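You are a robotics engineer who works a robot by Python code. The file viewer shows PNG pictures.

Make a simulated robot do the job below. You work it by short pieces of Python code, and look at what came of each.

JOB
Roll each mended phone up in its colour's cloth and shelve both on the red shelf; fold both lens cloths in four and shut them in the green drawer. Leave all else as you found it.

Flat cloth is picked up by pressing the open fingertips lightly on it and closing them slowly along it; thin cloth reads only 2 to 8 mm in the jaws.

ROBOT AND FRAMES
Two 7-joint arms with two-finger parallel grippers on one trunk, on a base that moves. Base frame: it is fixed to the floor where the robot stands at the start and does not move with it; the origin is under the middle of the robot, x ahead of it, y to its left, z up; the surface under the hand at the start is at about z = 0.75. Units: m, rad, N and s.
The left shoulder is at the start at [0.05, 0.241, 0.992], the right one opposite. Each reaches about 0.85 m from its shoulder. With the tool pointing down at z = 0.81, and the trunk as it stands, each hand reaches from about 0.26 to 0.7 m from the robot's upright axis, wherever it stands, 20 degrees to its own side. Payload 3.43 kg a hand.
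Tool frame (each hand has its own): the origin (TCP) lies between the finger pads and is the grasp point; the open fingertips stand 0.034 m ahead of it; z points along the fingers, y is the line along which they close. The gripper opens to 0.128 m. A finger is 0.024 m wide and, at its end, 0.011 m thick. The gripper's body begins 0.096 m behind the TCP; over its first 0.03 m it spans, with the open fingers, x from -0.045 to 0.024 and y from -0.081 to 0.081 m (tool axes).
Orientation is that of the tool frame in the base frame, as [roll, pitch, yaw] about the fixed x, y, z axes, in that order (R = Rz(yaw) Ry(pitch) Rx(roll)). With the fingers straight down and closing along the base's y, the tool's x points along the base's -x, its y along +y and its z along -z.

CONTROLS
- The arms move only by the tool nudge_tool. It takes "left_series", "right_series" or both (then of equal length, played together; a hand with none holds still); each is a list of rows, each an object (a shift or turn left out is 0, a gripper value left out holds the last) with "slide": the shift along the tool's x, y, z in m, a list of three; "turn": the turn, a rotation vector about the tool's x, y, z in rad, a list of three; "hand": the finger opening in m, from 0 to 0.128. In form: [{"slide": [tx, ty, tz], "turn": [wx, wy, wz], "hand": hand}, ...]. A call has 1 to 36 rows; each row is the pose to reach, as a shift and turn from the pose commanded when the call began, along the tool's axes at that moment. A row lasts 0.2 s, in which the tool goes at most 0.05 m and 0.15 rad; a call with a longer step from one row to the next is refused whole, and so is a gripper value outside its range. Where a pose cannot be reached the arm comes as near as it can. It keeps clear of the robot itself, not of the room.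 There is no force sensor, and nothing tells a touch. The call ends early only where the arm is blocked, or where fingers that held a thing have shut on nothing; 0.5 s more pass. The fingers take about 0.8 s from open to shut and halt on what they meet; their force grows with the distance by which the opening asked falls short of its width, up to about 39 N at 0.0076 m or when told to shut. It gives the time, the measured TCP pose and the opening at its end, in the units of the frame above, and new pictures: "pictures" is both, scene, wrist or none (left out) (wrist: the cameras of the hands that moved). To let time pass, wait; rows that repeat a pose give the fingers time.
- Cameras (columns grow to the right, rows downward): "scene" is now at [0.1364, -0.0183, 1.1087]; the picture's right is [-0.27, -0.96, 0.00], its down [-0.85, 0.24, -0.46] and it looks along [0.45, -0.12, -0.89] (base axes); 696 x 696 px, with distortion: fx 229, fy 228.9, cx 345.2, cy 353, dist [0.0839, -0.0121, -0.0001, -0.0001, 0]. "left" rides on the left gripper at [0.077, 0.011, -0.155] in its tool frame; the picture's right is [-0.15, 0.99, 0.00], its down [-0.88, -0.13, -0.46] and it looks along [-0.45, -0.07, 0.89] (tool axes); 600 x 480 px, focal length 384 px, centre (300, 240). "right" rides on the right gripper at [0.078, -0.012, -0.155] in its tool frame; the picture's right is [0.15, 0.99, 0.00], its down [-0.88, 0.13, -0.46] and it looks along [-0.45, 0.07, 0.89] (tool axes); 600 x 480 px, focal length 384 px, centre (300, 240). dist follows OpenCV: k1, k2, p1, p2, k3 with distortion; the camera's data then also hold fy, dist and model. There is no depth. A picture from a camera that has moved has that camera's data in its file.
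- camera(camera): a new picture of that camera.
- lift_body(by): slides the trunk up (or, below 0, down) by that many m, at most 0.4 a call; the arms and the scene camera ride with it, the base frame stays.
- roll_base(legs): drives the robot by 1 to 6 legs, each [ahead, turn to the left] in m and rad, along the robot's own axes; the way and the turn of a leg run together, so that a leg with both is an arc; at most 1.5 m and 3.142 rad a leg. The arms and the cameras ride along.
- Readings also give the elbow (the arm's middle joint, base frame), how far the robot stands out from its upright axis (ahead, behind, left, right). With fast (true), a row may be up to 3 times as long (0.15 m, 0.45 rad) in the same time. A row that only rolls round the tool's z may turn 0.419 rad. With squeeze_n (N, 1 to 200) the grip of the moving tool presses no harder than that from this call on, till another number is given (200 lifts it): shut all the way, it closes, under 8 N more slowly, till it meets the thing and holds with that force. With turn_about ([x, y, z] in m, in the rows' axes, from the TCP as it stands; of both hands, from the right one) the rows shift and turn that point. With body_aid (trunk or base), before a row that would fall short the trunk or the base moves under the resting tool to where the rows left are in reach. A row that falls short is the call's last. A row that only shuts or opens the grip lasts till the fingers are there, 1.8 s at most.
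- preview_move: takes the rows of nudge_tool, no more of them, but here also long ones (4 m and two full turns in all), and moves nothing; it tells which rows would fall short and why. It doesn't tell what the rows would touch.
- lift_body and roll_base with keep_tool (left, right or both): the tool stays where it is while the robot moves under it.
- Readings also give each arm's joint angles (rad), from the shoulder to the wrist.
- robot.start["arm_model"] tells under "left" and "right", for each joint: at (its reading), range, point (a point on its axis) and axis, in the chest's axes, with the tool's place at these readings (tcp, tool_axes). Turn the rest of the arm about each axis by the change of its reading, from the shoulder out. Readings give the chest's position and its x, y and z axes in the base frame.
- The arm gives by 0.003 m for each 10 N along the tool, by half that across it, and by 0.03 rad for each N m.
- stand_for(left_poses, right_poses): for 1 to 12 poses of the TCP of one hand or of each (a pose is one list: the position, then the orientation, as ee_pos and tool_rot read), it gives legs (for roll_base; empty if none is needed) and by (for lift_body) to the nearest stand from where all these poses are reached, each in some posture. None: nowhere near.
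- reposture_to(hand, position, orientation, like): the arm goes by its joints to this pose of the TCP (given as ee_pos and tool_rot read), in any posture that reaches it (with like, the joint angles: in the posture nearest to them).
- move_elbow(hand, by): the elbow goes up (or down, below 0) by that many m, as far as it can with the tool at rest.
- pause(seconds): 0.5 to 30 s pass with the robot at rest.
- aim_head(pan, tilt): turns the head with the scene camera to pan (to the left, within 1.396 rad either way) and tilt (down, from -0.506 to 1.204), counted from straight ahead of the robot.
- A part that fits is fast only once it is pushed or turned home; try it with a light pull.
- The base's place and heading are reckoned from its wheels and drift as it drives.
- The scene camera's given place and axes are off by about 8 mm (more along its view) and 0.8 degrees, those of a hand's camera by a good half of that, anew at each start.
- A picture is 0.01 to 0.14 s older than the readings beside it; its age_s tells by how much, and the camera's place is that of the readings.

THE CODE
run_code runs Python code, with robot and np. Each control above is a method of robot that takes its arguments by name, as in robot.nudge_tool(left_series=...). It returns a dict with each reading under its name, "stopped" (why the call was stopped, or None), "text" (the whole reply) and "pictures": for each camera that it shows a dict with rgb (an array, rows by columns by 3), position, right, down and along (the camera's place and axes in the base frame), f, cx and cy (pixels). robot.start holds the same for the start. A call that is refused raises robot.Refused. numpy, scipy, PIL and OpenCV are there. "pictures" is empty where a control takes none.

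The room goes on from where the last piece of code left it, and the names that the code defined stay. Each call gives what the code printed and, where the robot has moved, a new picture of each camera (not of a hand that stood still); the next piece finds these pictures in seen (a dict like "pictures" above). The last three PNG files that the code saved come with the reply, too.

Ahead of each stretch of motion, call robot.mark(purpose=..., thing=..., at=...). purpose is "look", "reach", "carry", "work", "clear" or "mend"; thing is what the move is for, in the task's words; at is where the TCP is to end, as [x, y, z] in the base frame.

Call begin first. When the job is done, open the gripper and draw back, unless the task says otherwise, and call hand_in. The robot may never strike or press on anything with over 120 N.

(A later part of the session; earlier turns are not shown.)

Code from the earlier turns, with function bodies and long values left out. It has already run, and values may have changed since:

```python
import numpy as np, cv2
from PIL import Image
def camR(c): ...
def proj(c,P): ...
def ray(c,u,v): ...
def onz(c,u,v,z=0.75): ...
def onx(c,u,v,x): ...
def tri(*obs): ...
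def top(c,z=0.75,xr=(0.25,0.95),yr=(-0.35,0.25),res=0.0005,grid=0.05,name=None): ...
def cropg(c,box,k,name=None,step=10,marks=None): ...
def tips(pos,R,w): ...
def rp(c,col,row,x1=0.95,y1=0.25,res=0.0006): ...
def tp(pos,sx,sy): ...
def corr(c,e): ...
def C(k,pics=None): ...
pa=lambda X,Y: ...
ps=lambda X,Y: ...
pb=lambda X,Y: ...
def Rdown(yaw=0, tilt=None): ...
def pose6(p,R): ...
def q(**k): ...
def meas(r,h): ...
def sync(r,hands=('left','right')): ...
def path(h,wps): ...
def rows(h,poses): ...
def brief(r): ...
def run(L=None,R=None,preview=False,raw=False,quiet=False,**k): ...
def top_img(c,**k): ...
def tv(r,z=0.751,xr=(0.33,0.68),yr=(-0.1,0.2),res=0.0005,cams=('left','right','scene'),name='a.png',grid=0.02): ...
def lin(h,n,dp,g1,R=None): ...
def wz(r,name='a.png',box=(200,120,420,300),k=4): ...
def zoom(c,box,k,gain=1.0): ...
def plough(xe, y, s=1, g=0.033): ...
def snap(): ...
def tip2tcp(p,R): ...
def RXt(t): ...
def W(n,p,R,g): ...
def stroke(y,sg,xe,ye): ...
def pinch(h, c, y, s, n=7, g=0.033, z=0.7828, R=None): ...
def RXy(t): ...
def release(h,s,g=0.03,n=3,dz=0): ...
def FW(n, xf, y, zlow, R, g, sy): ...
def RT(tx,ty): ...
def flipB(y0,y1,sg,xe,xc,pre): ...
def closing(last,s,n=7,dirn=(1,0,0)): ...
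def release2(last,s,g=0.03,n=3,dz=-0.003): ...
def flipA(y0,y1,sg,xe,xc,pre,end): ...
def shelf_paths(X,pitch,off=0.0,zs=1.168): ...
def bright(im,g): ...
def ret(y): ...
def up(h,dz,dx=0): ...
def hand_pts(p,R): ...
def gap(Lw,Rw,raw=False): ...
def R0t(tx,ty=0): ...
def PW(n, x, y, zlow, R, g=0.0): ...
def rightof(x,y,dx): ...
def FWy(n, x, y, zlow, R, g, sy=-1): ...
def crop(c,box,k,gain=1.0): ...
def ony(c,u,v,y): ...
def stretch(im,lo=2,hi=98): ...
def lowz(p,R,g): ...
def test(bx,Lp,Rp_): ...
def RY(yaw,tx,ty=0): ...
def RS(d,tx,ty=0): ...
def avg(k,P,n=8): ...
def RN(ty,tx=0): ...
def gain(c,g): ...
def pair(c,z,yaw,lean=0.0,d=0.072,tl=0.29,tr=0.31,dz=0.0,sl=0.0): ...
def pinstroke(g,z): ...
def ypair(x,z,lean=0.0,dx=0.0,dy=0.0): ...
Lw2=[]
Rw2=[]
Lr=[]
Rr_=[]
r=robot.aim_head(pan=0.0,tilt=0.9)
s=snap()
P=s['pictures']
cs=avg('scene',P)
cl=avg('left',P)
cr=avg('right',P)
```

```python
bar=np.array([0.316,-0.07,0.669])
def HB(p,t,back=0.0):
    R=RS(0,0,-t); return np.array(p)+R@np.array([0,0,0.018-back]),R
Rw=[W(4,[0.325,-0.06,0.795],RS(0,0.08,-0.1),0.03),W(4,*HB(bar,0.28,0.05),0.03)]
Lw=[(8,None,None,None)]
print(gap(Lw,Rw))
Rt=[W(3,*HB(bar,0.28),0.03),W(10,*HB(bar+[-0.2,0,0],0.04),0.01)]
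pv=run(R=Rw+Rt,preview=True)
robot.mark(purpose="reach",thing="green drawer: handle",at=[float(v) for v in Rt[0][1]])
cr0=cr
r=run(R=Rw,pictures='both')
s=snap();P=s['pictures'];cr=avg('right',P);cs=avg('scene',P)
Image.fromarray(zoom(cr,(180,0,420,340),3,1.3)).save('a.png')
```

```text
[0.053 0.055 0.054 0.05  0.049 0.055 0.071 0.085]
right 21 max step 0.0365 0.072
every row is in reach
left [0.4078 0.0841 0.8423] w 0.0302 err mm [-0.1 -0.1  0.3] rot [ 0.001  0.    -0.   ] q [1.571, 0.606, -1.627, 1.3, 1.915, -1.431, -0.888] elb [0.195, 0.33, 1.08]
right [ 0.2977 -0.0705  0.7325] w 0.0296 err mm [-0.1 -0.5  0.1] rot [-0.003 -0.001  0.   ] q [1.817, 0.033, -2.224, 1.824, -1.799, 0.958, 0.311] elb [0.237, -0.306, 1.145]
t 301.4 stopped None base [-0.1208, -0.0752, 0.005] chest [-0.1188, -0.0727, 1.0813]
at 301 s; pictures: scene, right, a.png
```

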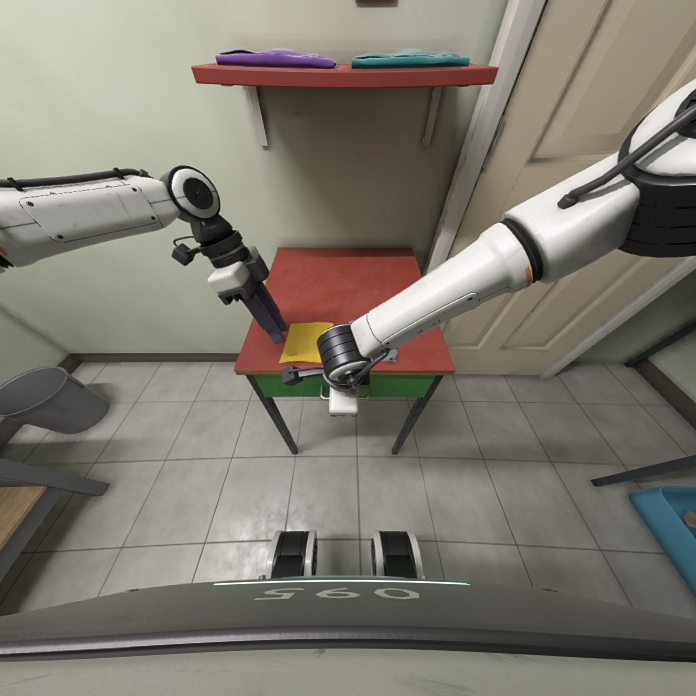

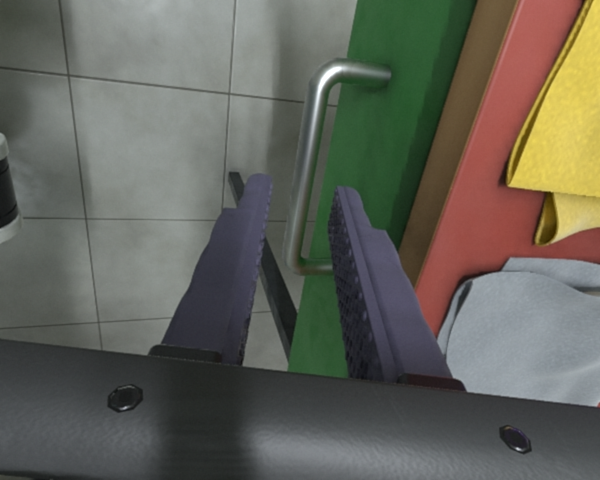

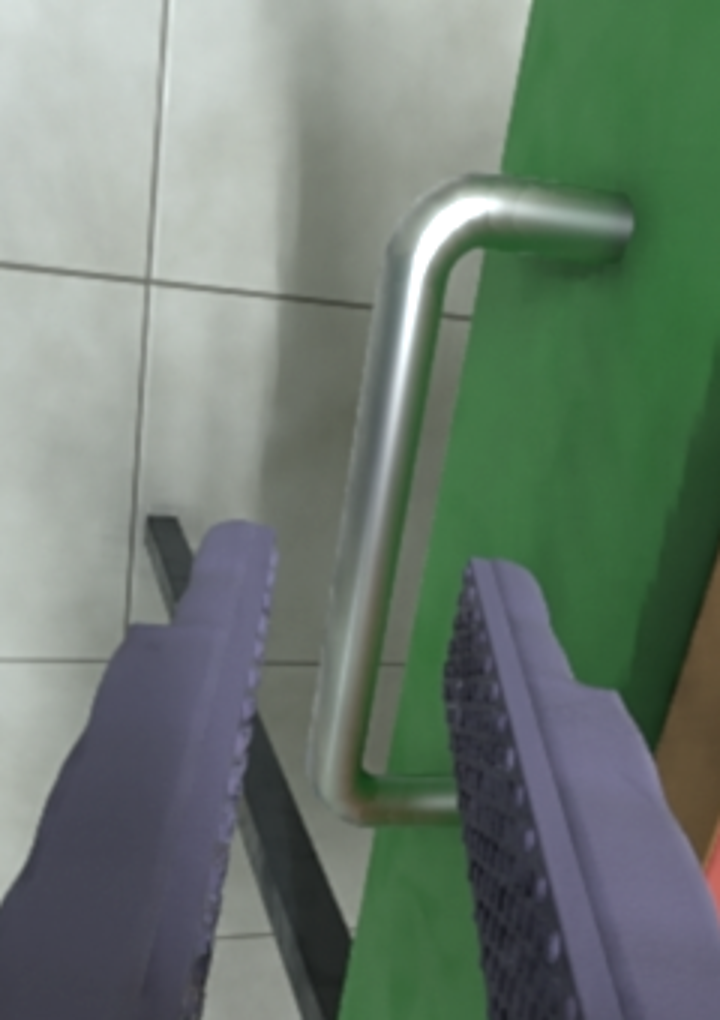

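```python
def plane(c,a,b):
    n=np.cross(ray(c,*a),ray(c,*b)); n/=np.linalg.norm(n); return n,n@c['position']
n1,d1=plane(cr0,(217.8,175),(212,235)); n2,d2=plane(cr,(316.3,100),(297,230))
pb=np.linalg.solve(np.array([n1,n2,[0,1,0]]),[d1,d2,-0.07]); print('bar',pb.round(4),'dir',np.cross(n1,n2)/np.linalg.norm(np.cross(n1,n2)))
print('post foot',onz(cr,389,74,pb[2]).round(4))
assert np.linalg.norm(pb-bar)<0.012
bar=pb.copy()
robot.mark(purpose="reach",thing="green drawer: grip the handle",at=[float(v) for v in tip2tcp(*HB(bar,0.28))])
r=run(R=[W(4,*HB(bar,0.28),0.028),W(2,*HB(bar,0.28),0.0)],pictures='none',squeeze_n=25)
if 0.005<r['right_grip_width']<0.016:
    Rw=[W(3,*HB(bar+[-0.025,0,0],0.27),0),W(9,*HB(bar+[-0.2,0,0],0.05),0)]
    Lw=[W(12,[0.485,0.02,0.80],RS(0,-0.12),0.04)]
    print(gap(Lw,Rw))
    pv=run(L=Lw,R=Rw,preview=True)
    if 'every row is in reach' in pv['text']:
        robot.mark(purpose="work",thing="green drawer: pull it open",at=[float(v) for v in Rw[-1][1]])
        r=run(L=Lw,R=Rw,pictures='both')
```

```text
bar [ 0.3186 -0.07    0.6676] dir [ 0.0123 -0.9997  0.0196]
post foot [ 0.3556 -0.0097  0.6676]
left [0.4079 0.0843 0.842 ] w 0.0302 err mm [0.  0.1 0. ] rot [-0.     0.     0.001] q [1.564, 0.604, -1.628, 1.299, 1.909, -1.422, -0.892] elb [0.195, 0.33, 1.083]
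right [ 0.3145 -0.0699  0.6832] w 0.0117 err mm [0.3 0.1 0.2] rot [-0.005 -0.001  0.01 ] q [1.662, 0.017, -2.262, 1.682, -1.897, 0.927, 0.269] elb [0.243, -0.301, 1.102]
t 303.8 stopped None base [-0.1208, -0.0752, 0.005] chest [-0.1187, -0.0725, 1.0863]
[0.087 0.099 0.11  0.114 0.122 0.134 0.148 0.16  0.174 0.192 0.212 0.233]
left 12 max step 0.0104 0.02
right 12 max step 0.0263 0.024
every row is in reach
left [0.4853 0.0242 0.8333] w 0.0403 err mm [ 0.3  0.1 -0.5] rot [ 0.    -0.001  0.002] q [1.583, 0.223, -1.677, 0.892, 1.742, -1.424, -0.922] elb [0.236, 0.22, 1.088]
right [ 0.1233 -0.0714  0.6852] w 0.0117 err mm [ 5.5 -1.4  1.6] rot [-0.005 -0.017  0.012] q [1.616, -0.049, -2.21, 2.086, -1.937, 1.042, 0.665] elb [0.242, -0.28, 1.089]
t 306.8 stopped None base [-0.1208, -0.0752, 0.005] chest [-0.1184, -0.0727, 1.0866]
at 307 s; pictures: scene, right, left
```

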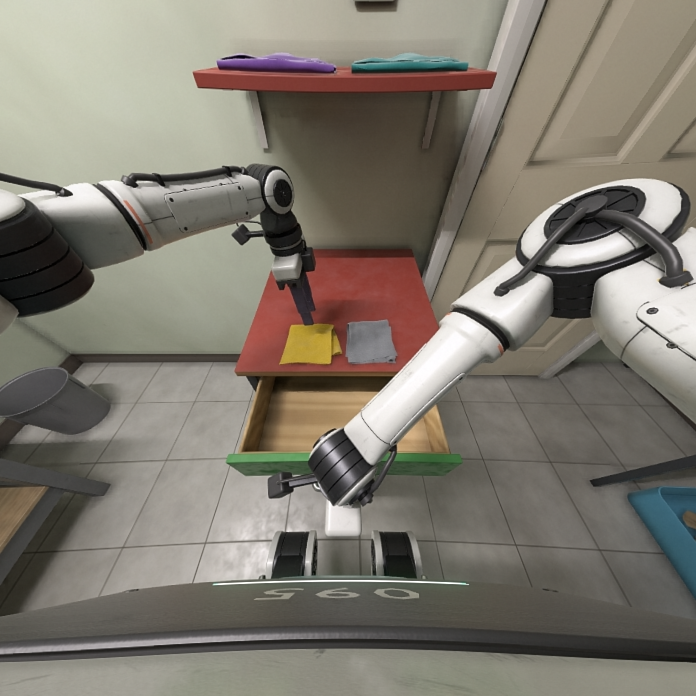

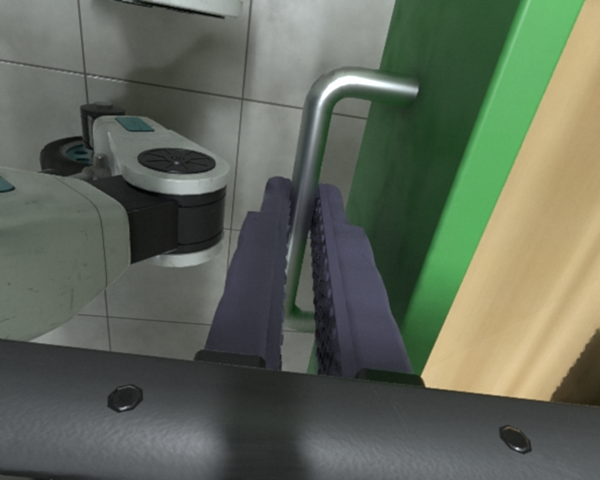

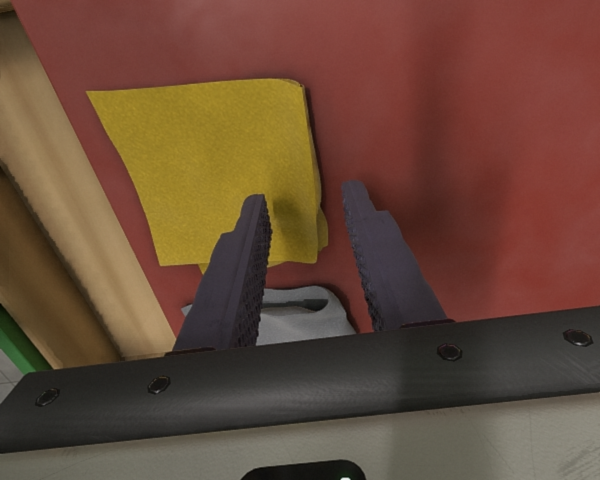

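```python
b2=bar+[-0.197,0,0]
Rw=[W(2,*HB(b2,0.05),0.024),W(3,*HB(b2,0.05,0.10),0.024),W(5,[0.25,-0.10,0.80],RS(0,0.08,0),0.04)]
pv=run(R=Rw,preview=True)
if 'every row is in reach' in pv['text']:
    robot.mark(purpose="reach",thing="grey lens cloth: from the handle toward its fold",at=[0.495,-0.12,0.787])
    cr0=C('right',r['pictures'])
    r=run(R=Rw,pictures='both',squeeze_n=200)
    s=snap();P=s['pictures'];cr=avg('right',P);cs=avg('scene',P);cl=avg('left',P)
    Image.fromarray(zoom(cs,(215,355,475,495),6,1.2)).save('a.png')
```

```text
right 10 max step 0.0446 0.019
every row is in reach
left [0.485  0.0245 0.8341] w 0.0403 err mm [0.  0.4 0.3] rot [ 0.    -0.002  0.002] q [1.583, 0.223, -1.677, 0.892, 1.742, -1.424, -0.922] elb [0.236, 0.22, 1.089]
right [ 0.2506 -0.1033  0.8346] w 0.0398 err mm [ 0.6 -0.6  0.7] rot [0.002 0.002 0.002] q [1.848, 0.374, -1.92, 1.967, -1.412, 1.169, -0.045] elb [0.219, -0.407, 1.161]
t 309.5 stopped None base [-0.1208, -0.0752, 0.005] chest [-0.119, -0.0724, 1.0867]
at 309 s; pictures: scene, right, a.png
```

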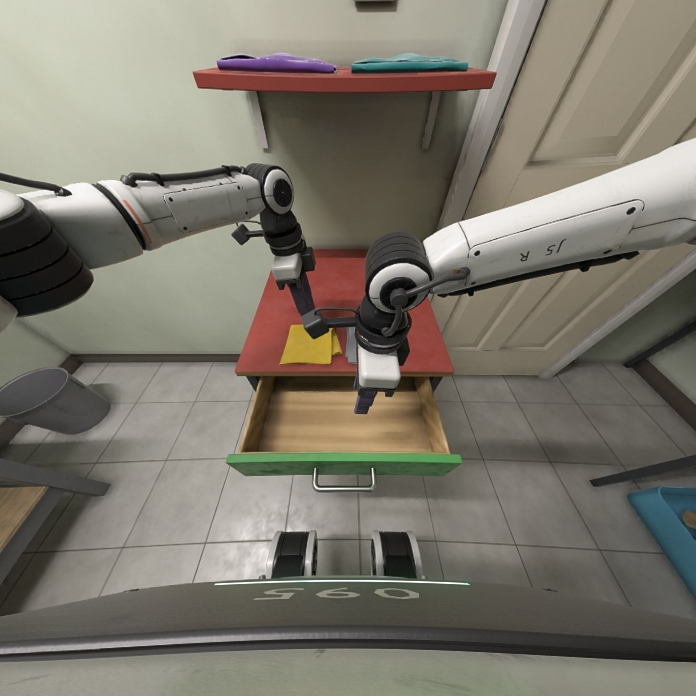

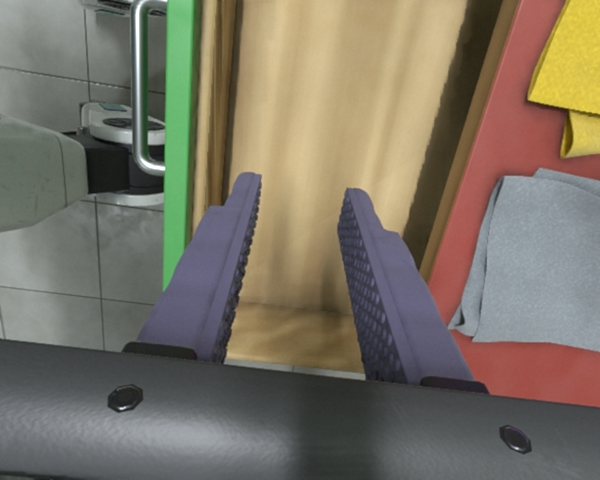

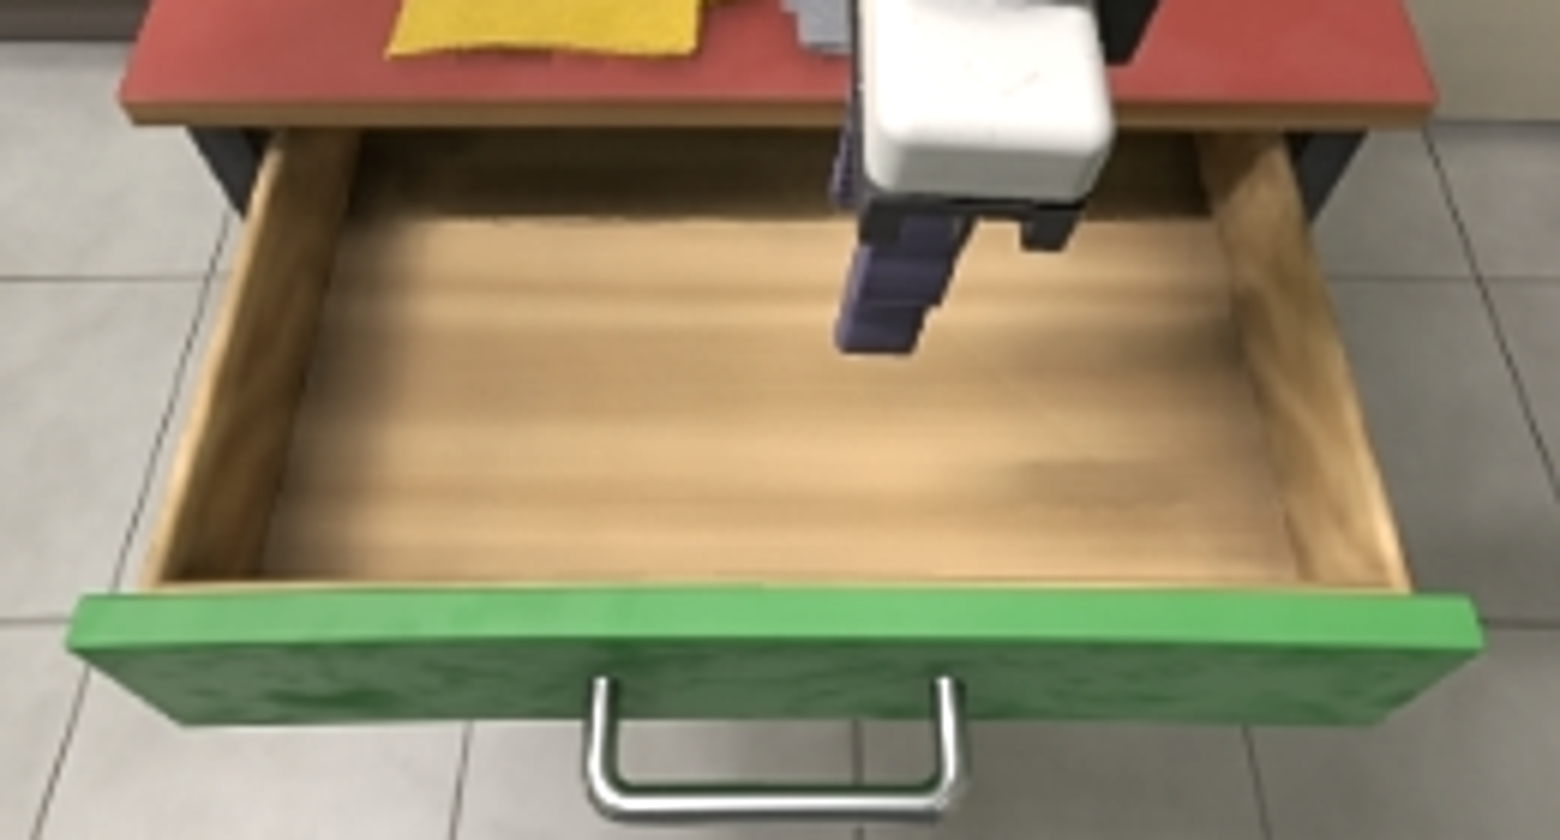

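```python
def line(c1,a1,b1,c2,a2,b2,ax,val):
    n1,d1=plane(c1,a1,b1); n2,d2=plane(c2,a2,b2); e=np.zeros(3); e[ax]=1
    return np.linalg.solve(np.array([n1,n2,e]),[d1,d2,val]).round(4)
Image.fromarray(np.hstack([zoom(cr,(150,0,400,400),3,1.2),zoom(cs,(405,370,470,470),12,1.3)])).save('a.png')
S=lambda u,v:(215+u/6,355+v/6)
print('right wall foot',line(cs,S(1205,190),S(1298,580),cr,(242,303),(350,317),0,0.25))
print('right wall top ',line(cs,S(1283,135),S(1393,585),cr,(230,358),(360,372),0,0.25))
print('panel outer top',line(cs,S(75,647),S(1478,648),cr,(168,50),(164,250),1,-0.07))
print('panel inner top',line(cs,S(85,597),S(1468,597),cr,(195,50),(184,250),1,-0.07))
for z in(0.61,0.62,0.63): print(z,'left foot',onz(cs,*S(355,160),z).round(3),onz(cs,*S(260,575),z).round(3),'right foot',onz(cs,*S(1205,190),z).round(3),'front foot',onz(cr,235,100,z).round(3))
for z in(0.70,0.715): print(z,'left top',onz(cs,*S(288,135),z).round(3),onz(cs,*S(160,580),z).round(3),'right top',onz(cs,*S(1393,585),z).round(3),'front wall top',onz(cr,203,100,z).round(3))
```

```text
right wall foot [ 0.25   -0.2764  0.6242]
right wall top  [ 0.25   -0.2807  0.7072]
panel outer top [ 0.1603 -0.07    0.7176]
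panel inner top [ 0.1758 -0.07    0.7155]
0.61 left foot [0.405 0.141 0.61 ] [0.21  0.137 0.61 ] right foot [ 0.391 -0.28   0.61 ] front foot [ 0.189 -0.072  0.61 ]
0.62 left foot [0.399 0.137 0.62 ] [0.207 0.134 0.62 ] right foot [ 0.385 -0.276  0.62 ] front foot [ 0.19  -0.072  0.62 ]
0.63 left foot [0.392 0.133 0.63 ] [0.204 0.13  0.63 ] right foot [ 0.379 -0.273  0.63 ] front foot [ 0.192 -0.071  0.63 ]
0.7 left top [0.362 0.139 0.7  ] [0.183 0.138 0.7  ] right top [ 0.185 -0.282  0.7  ] front wall top [ 0.179 -0.069  0.7  ]
0.715 left top [0.352 0.132 0.715] [0.179 0.132 0.715] right top [ 0.181 -0.276  0.715] front wall top [ 0.183 -0.068  0.715]
at 309 s; pictures: a.png
```

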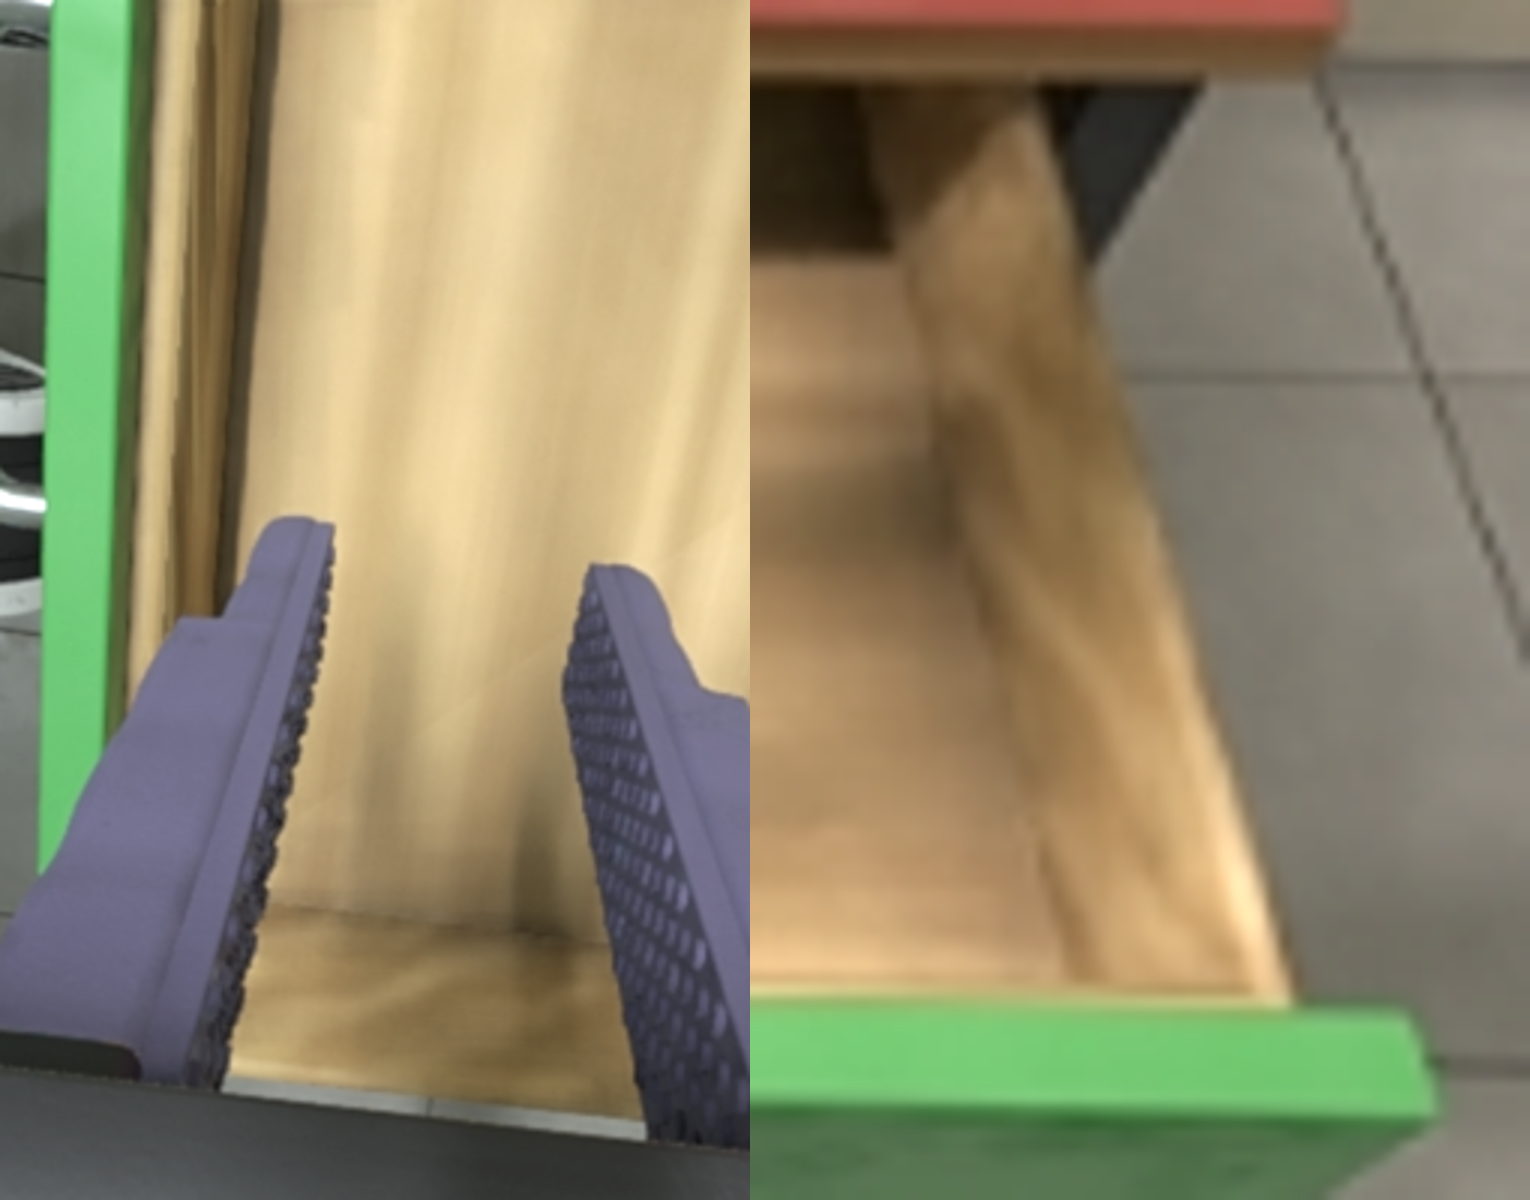

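```python
Rw=[W(7,[0.485,-0.128,0.795],RS(0,0.12,0.02),0.044)]
Rt=[W(3,[0.492,-0.128,0.753],RS(0,0.12,0.04),0.044)]
print(gap([(10,None,None,None)],Rw+Rt))
pv=run(R=Rw+Rt,preview=True)
robot.mark(purpose="reach",thing="grey lens cloth: middle of its last fold",at=[float(v) for v in Rt[-1][1]])
r=run(R=Rw,pictures='both')
s=snap();P=s['pictures'];cr=avg('right',P);cs=avg('scene',P);cl=avg('left',P)
Image.fromarray(np.vstack([top_img(gain(c,g),z=0.757,xr=(0.35,0.54),yr=(-0.23,0.11),res=0.0003,grid=0.02) for c,g in((cl,1.6),(cr,1.3))])).save('a.png')
```

```text
[0.073 0.035 0.034 0.038 0.043 0.045 0.047 0.044 0.043 0.04 ]
right 10 max step 0.0537 0.007
every row is in reach
left [0.4851 0.0242 0.8338] w 0.0403 err mm [0.1 0.1 0. ] rot [ 0.    -0.001  0.002] q [1.583, 0.223, -1.677, 0.892, 1.742, -1.424, -0.922] elb [0.236, 0.22, 1.088]
right [ 0.4858 -0.1317  0.8291] w 0.0429 err mm [0.1 0.4 0.4] rot [-0.001  0.003 -0.001] q [1.623, 0.11, -1.815, 0.78, -1.253, 1.388, -0.932] elb [0.243, -0.326, 1.098]
t 311.6 stopped None base [-0.1208, -0.0752, 0.005] chest [-0.1188, -0.0726, 1.0867]
at 312 s; pictures: scene, right, a.png
```

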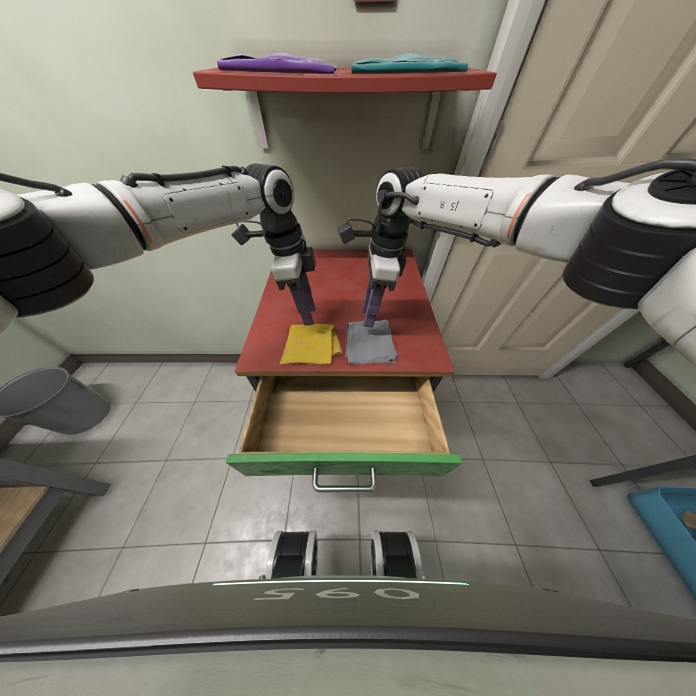

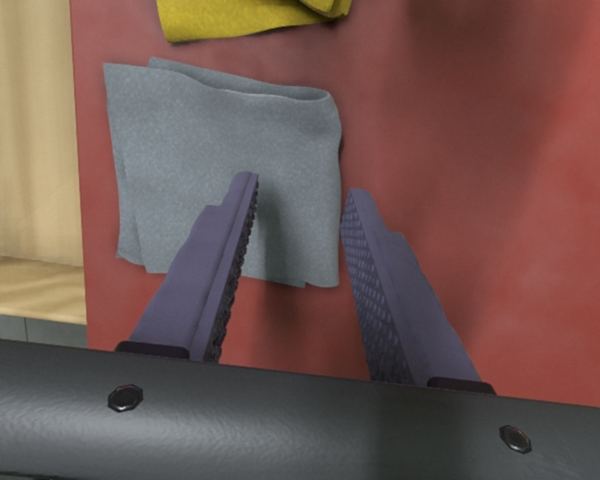

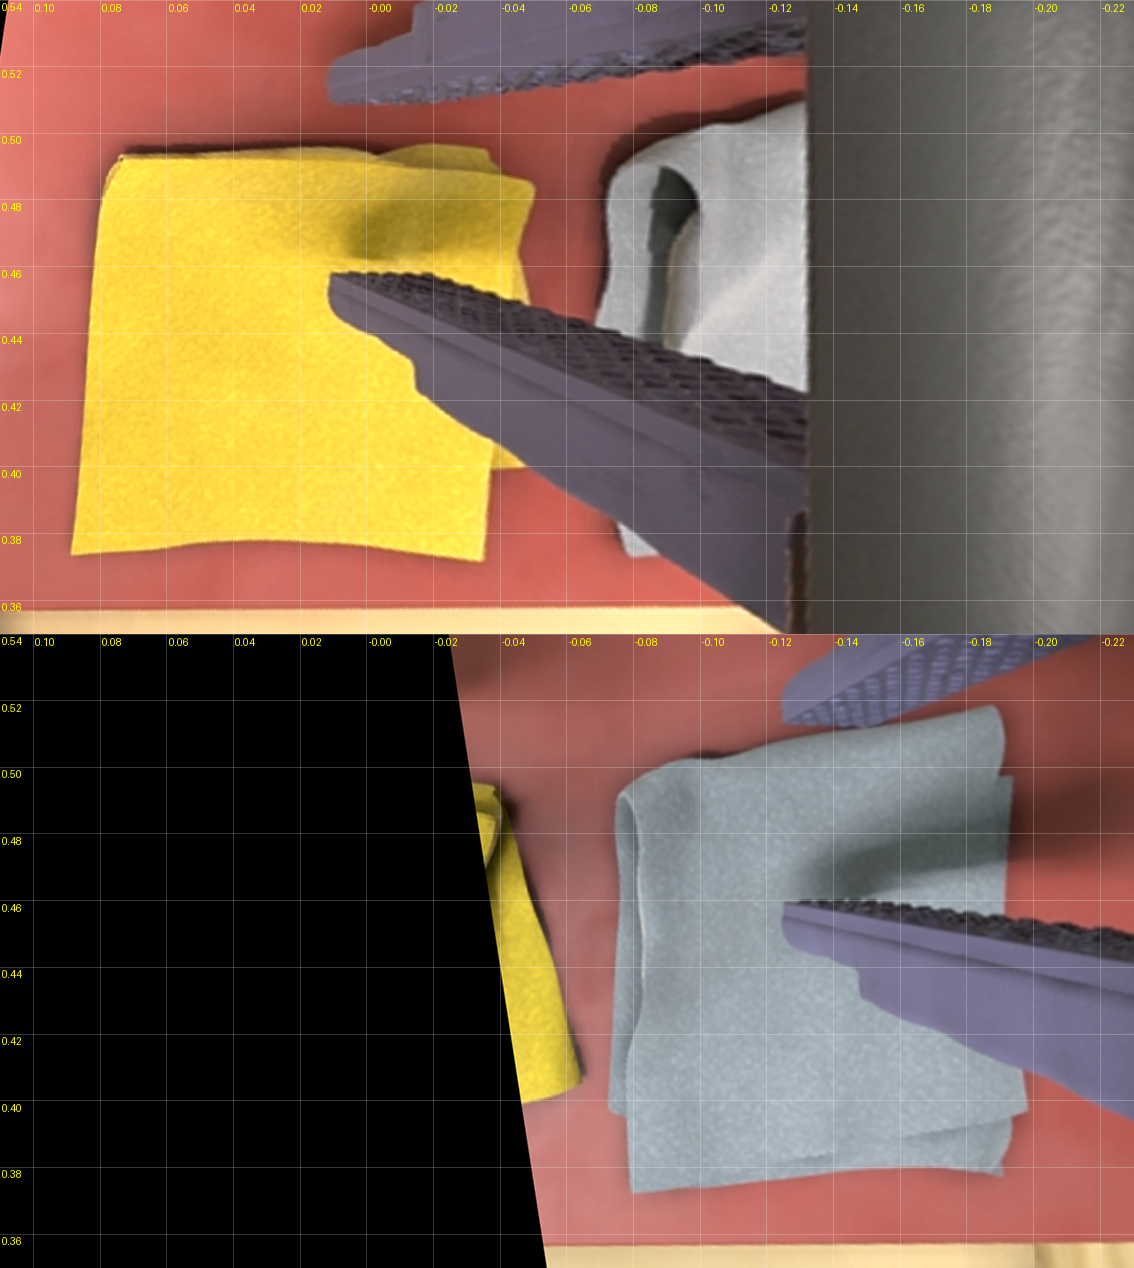

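```python
Rl=RS(0,-0.12,0.04); Rr=RS(0.1,0.12,0.04)
La=path('left',[W(3,[0.4865,0.019,0.764],Rl,0.041),W(2,[0.4865,0.019,0.7522],Rl,0.041)])
Ra=path('right',[W(3,[0.4955,-0.127,0.766],Rr,0.047),W(2,[0.4955,-0.127,0.7522],Rr,0.047)])
La+=closing(La[-1],-1,n=9); Ra+=closing(Ra[-1],-1,n=9,dirn=(np.cos(0.1),np.sin(0.1),0))
print(gap(La,Ra,raw=True))
pv=run(L=La,R=Ra,raw=True,preview=True)
if 'every row is in reach' in pv['text']:
    robot.mark(purpose="reach",thing="both lens cloths: pinch each pack at its last fold",at=[float(v) for v in La[-1][0]])
    r=run(L=La,R=Ra,raw=True,pictures='both')
    s=snap();P=s['pictures'];cr=avg('right',P);cs=avg('scene',P);cl=avg('left',P)
    Image.fromarray(np.hstack([zoom(cl,(60,40,380,320),3,1.6),zoom(cr,(60,40,380,320),3,1.3)])).save('a.png')
```

```text
[0.045 0.042 0.041 0.041 0.041 0.041 0.041 0.042 0.042 0.042 0.042 0.043 0.043 0.043 0.043]
left 15 max step 0.0147 0.013
right 15 max step 0.0122 0.035
every row is in reach
left [0.4692 0.0231 0.7871] w 0.0031 err mm [-0.2  0.   0.7] rot [-0.    -0.001 -0.002] q [1.518, 0.229, -1.717, 0.915, 1.747, -1.372, -0.918] elb [0.235, 0.222, 1.067]
right [ 0.4761 -0.1332  0.7869] w 0.0023 err mm [ 0.2 -0.1  0.5] rot [-0.001 -0.001 -0.001] q [1.569, 0.105, -1.868, 0.778, -1.232, 1.332, -1.042] elb [0.243, -0.325, 1.079]
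t 315.6 stopped None base [-0.1208, -0.0752, 0.005] chest [-0.119, -0.0726, 1.0857]
at 316 s; pictures: scene, right, left, a.png
```

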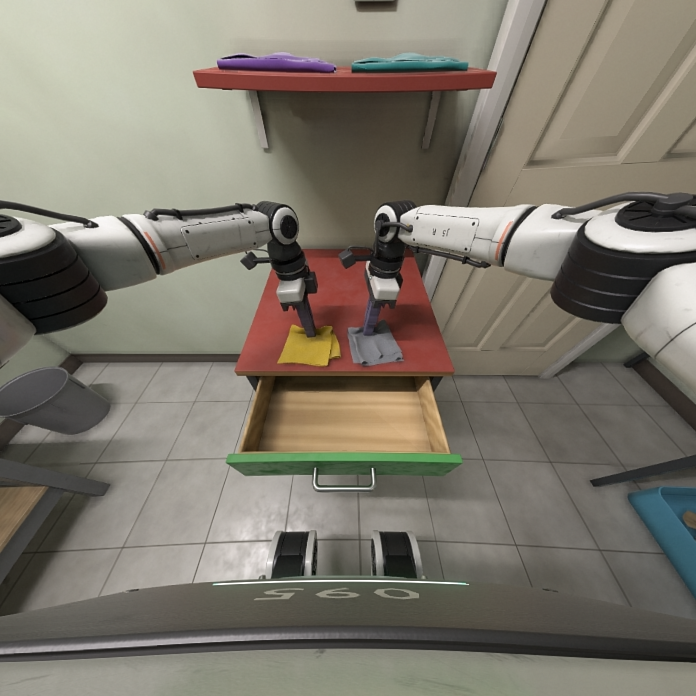

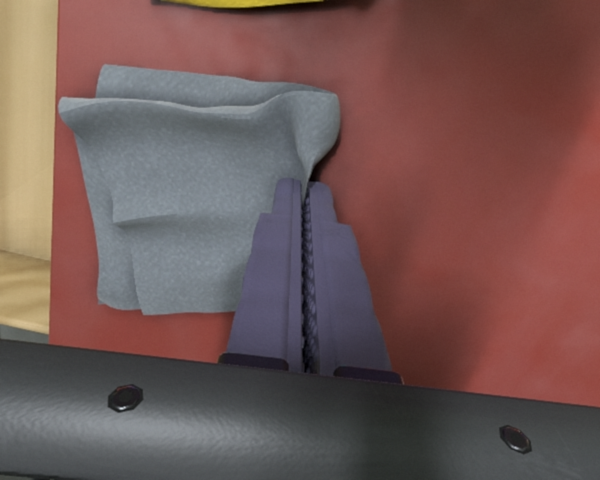

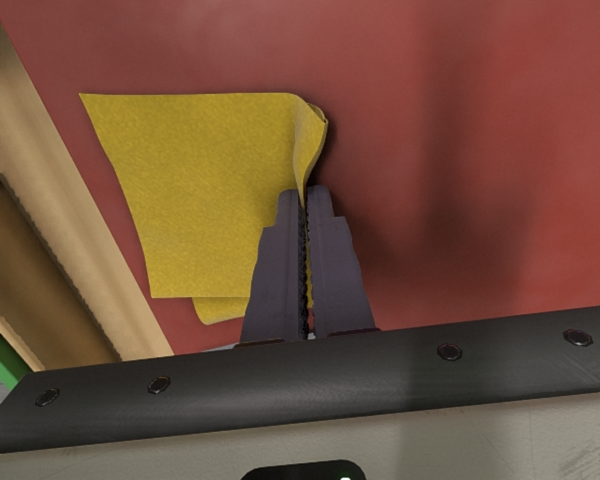

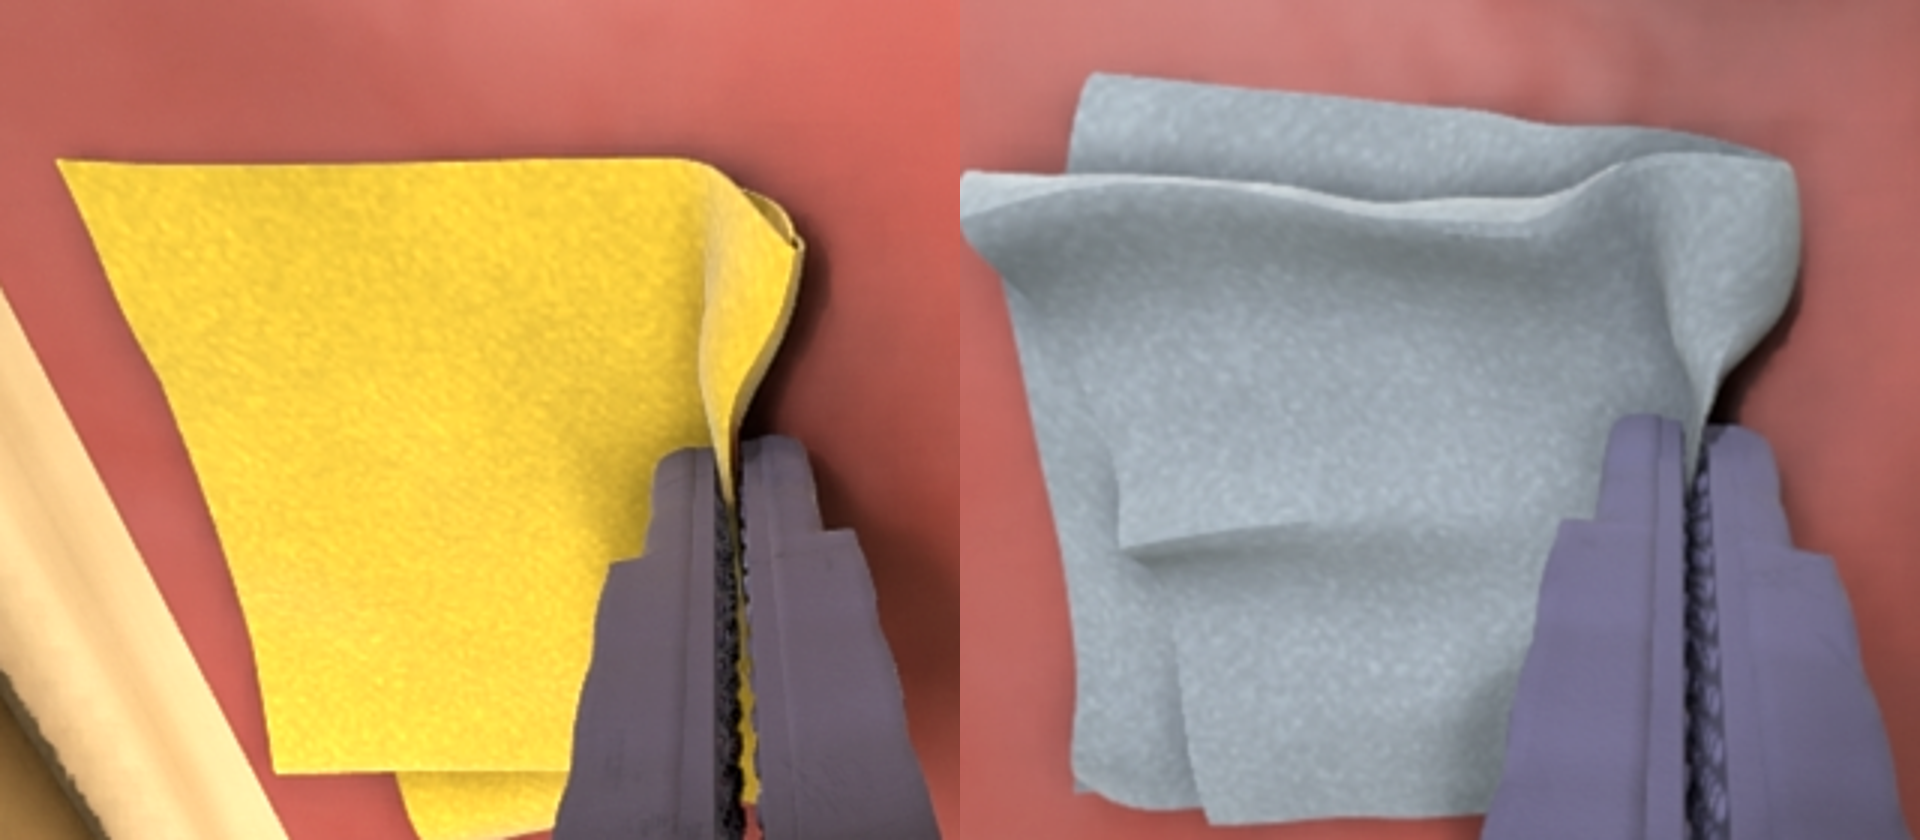

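```python
Image.fromarray(np.vstack([top_img(gain(c,g),z=0.755,xr=(0.34,0.53),yr=(-0.23,0.11),res=0.0003,grid=0.02) for c,g in((cl,1.6),(cr,1.3))])).save('a.png')
Image.fromarray(zoom(cs,(270,305,420,380),10,1.3)).save('b.png')
```

```text
at 316 s; pictures: a.png, b.png
```

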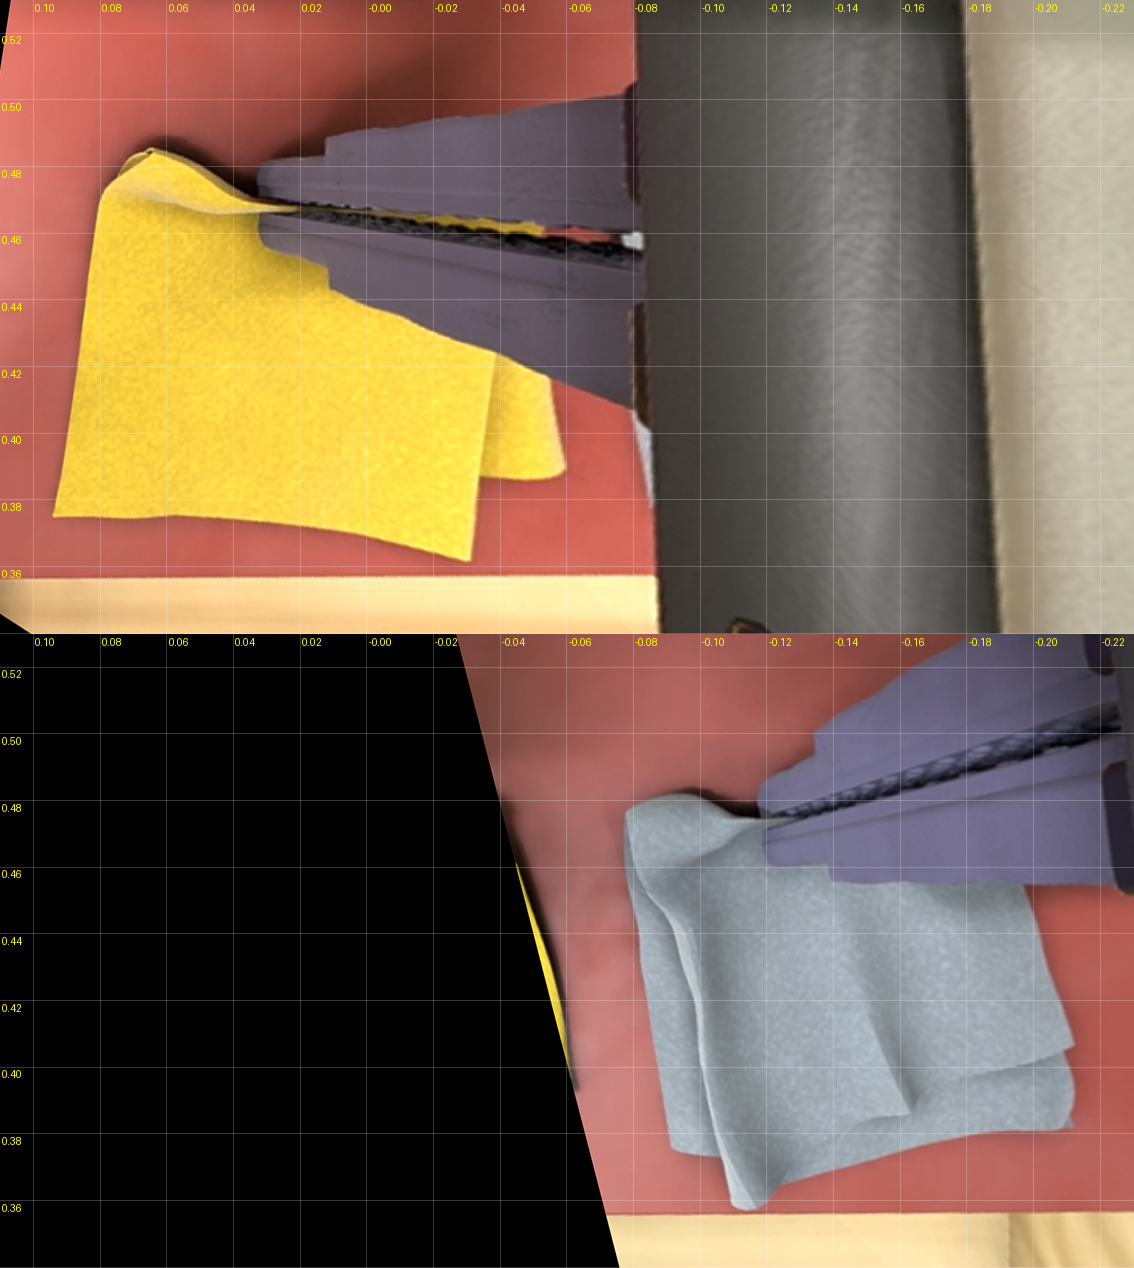

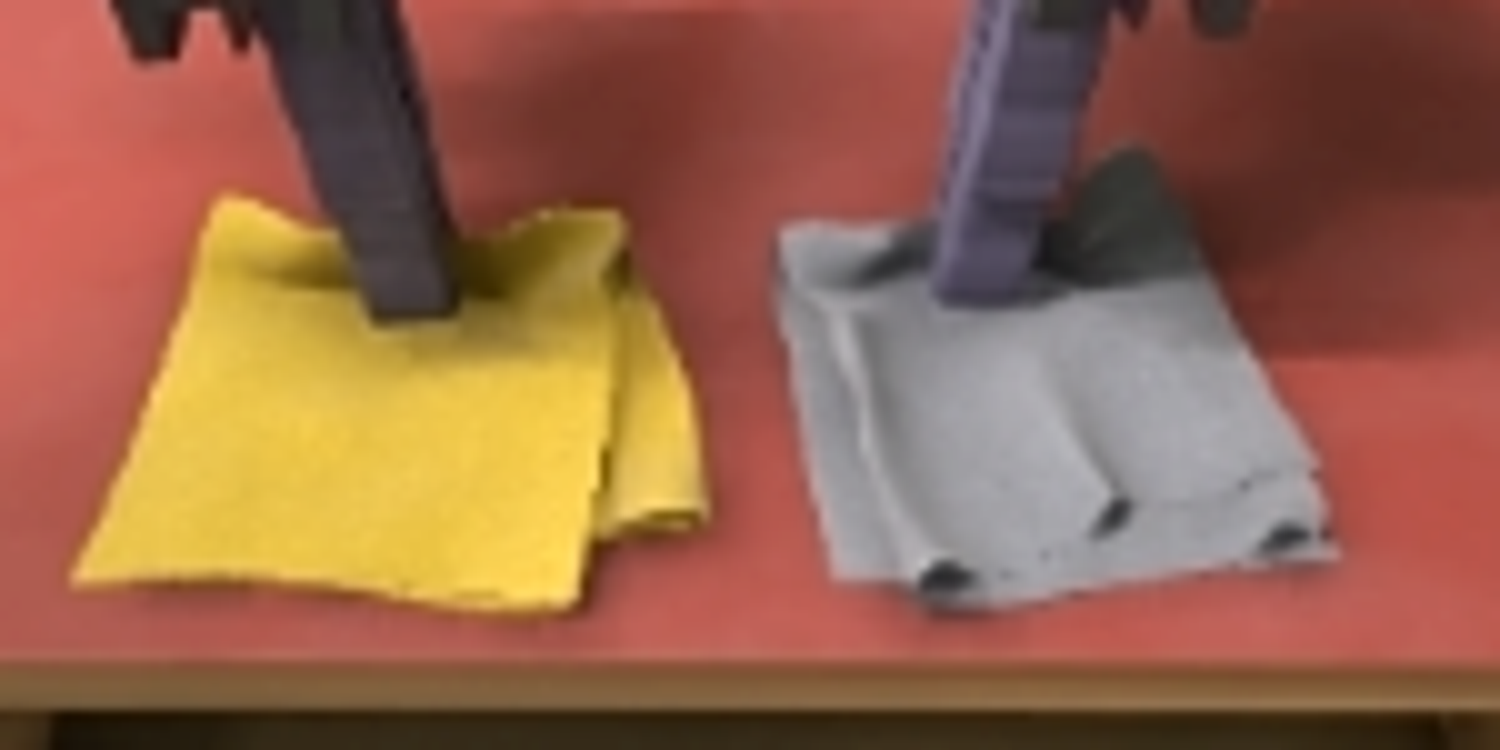

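```python
Lw=[W(3,[0.46,0.021,0.80],RS(0,-0.12,0.02),0),W(3,[0.425,0.03,0.858],RS(0,-0.12,0),0),W(3,[0.37,0.05,0.872],RS(0,-0.12,0),0)]
Rw=[W(3,[0.466,-0.129,0.80],RS(0.1,0.12,0.02),0),W(3,[0.43,-0.142,0.858],RS(0.1,0.12,0),0),W(3,[0.37,-0.17,0.872],RS(0.1,0.12,0),0)]
print(gap(Lw,Rw))
pv=run(L=Lw,R=Rw,preview=True)
if 'every row is in reach' in pv['text']:
    robot.mark(purpose="carry",thing="both folded lens cloths to the green drawer",at=[0.27,0.0,0.667])
    r=run(L=Lw,R=Rw,pictures='both')
    s=snap();P=s['pictures'];cr=avg('right',P);cs=avg('scene',P);cl=avg('left',P)
    Image.fromarray(np.hstack([zoom(cl,(180,30,420,290),3,1.6),zoom(cr,(180,30,420,290),3,1.3)])).save('a.png')
    Image.fromarray(zoom(cs,(240,270,460,390),8,1.3)).save('b.png')
```

```text
[0.043 0.044 0.045 0.049 0.058 0.068 0.08  0.095 0.114]
left 9 max step 0.0261 0.007
right 9 max step 0.0265 0.007
every row is in reach
left [0.37   0.054  0.9057] w 0.0031 err mm [ 0.  -0.1 -0.1] rot [ 0.001 -0.     0.   ] q [1.766, 0.585, -1.672, 1.609, 1.796, -1.473, -0.565] elb [0.1931, 0.325, 1.136]
right [ 0.3709 -0.1741  0.9055] w 0.0023 err mm [ 0.5 -0.1 -0.3] rot [0.004 0.004 0.004] q [1.869, 0.517, -1.82, 1.578, -1.232, 1.379, -0.663] elb [0.202, -0.448, 1.164]
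t 317.9 stopped None base [-0.1208, -0.0752, 0.005] chest [-0.1185, -0.0725, 1.0862]
at 320 s; pictures: scene, right, left, a.png, b.png
```

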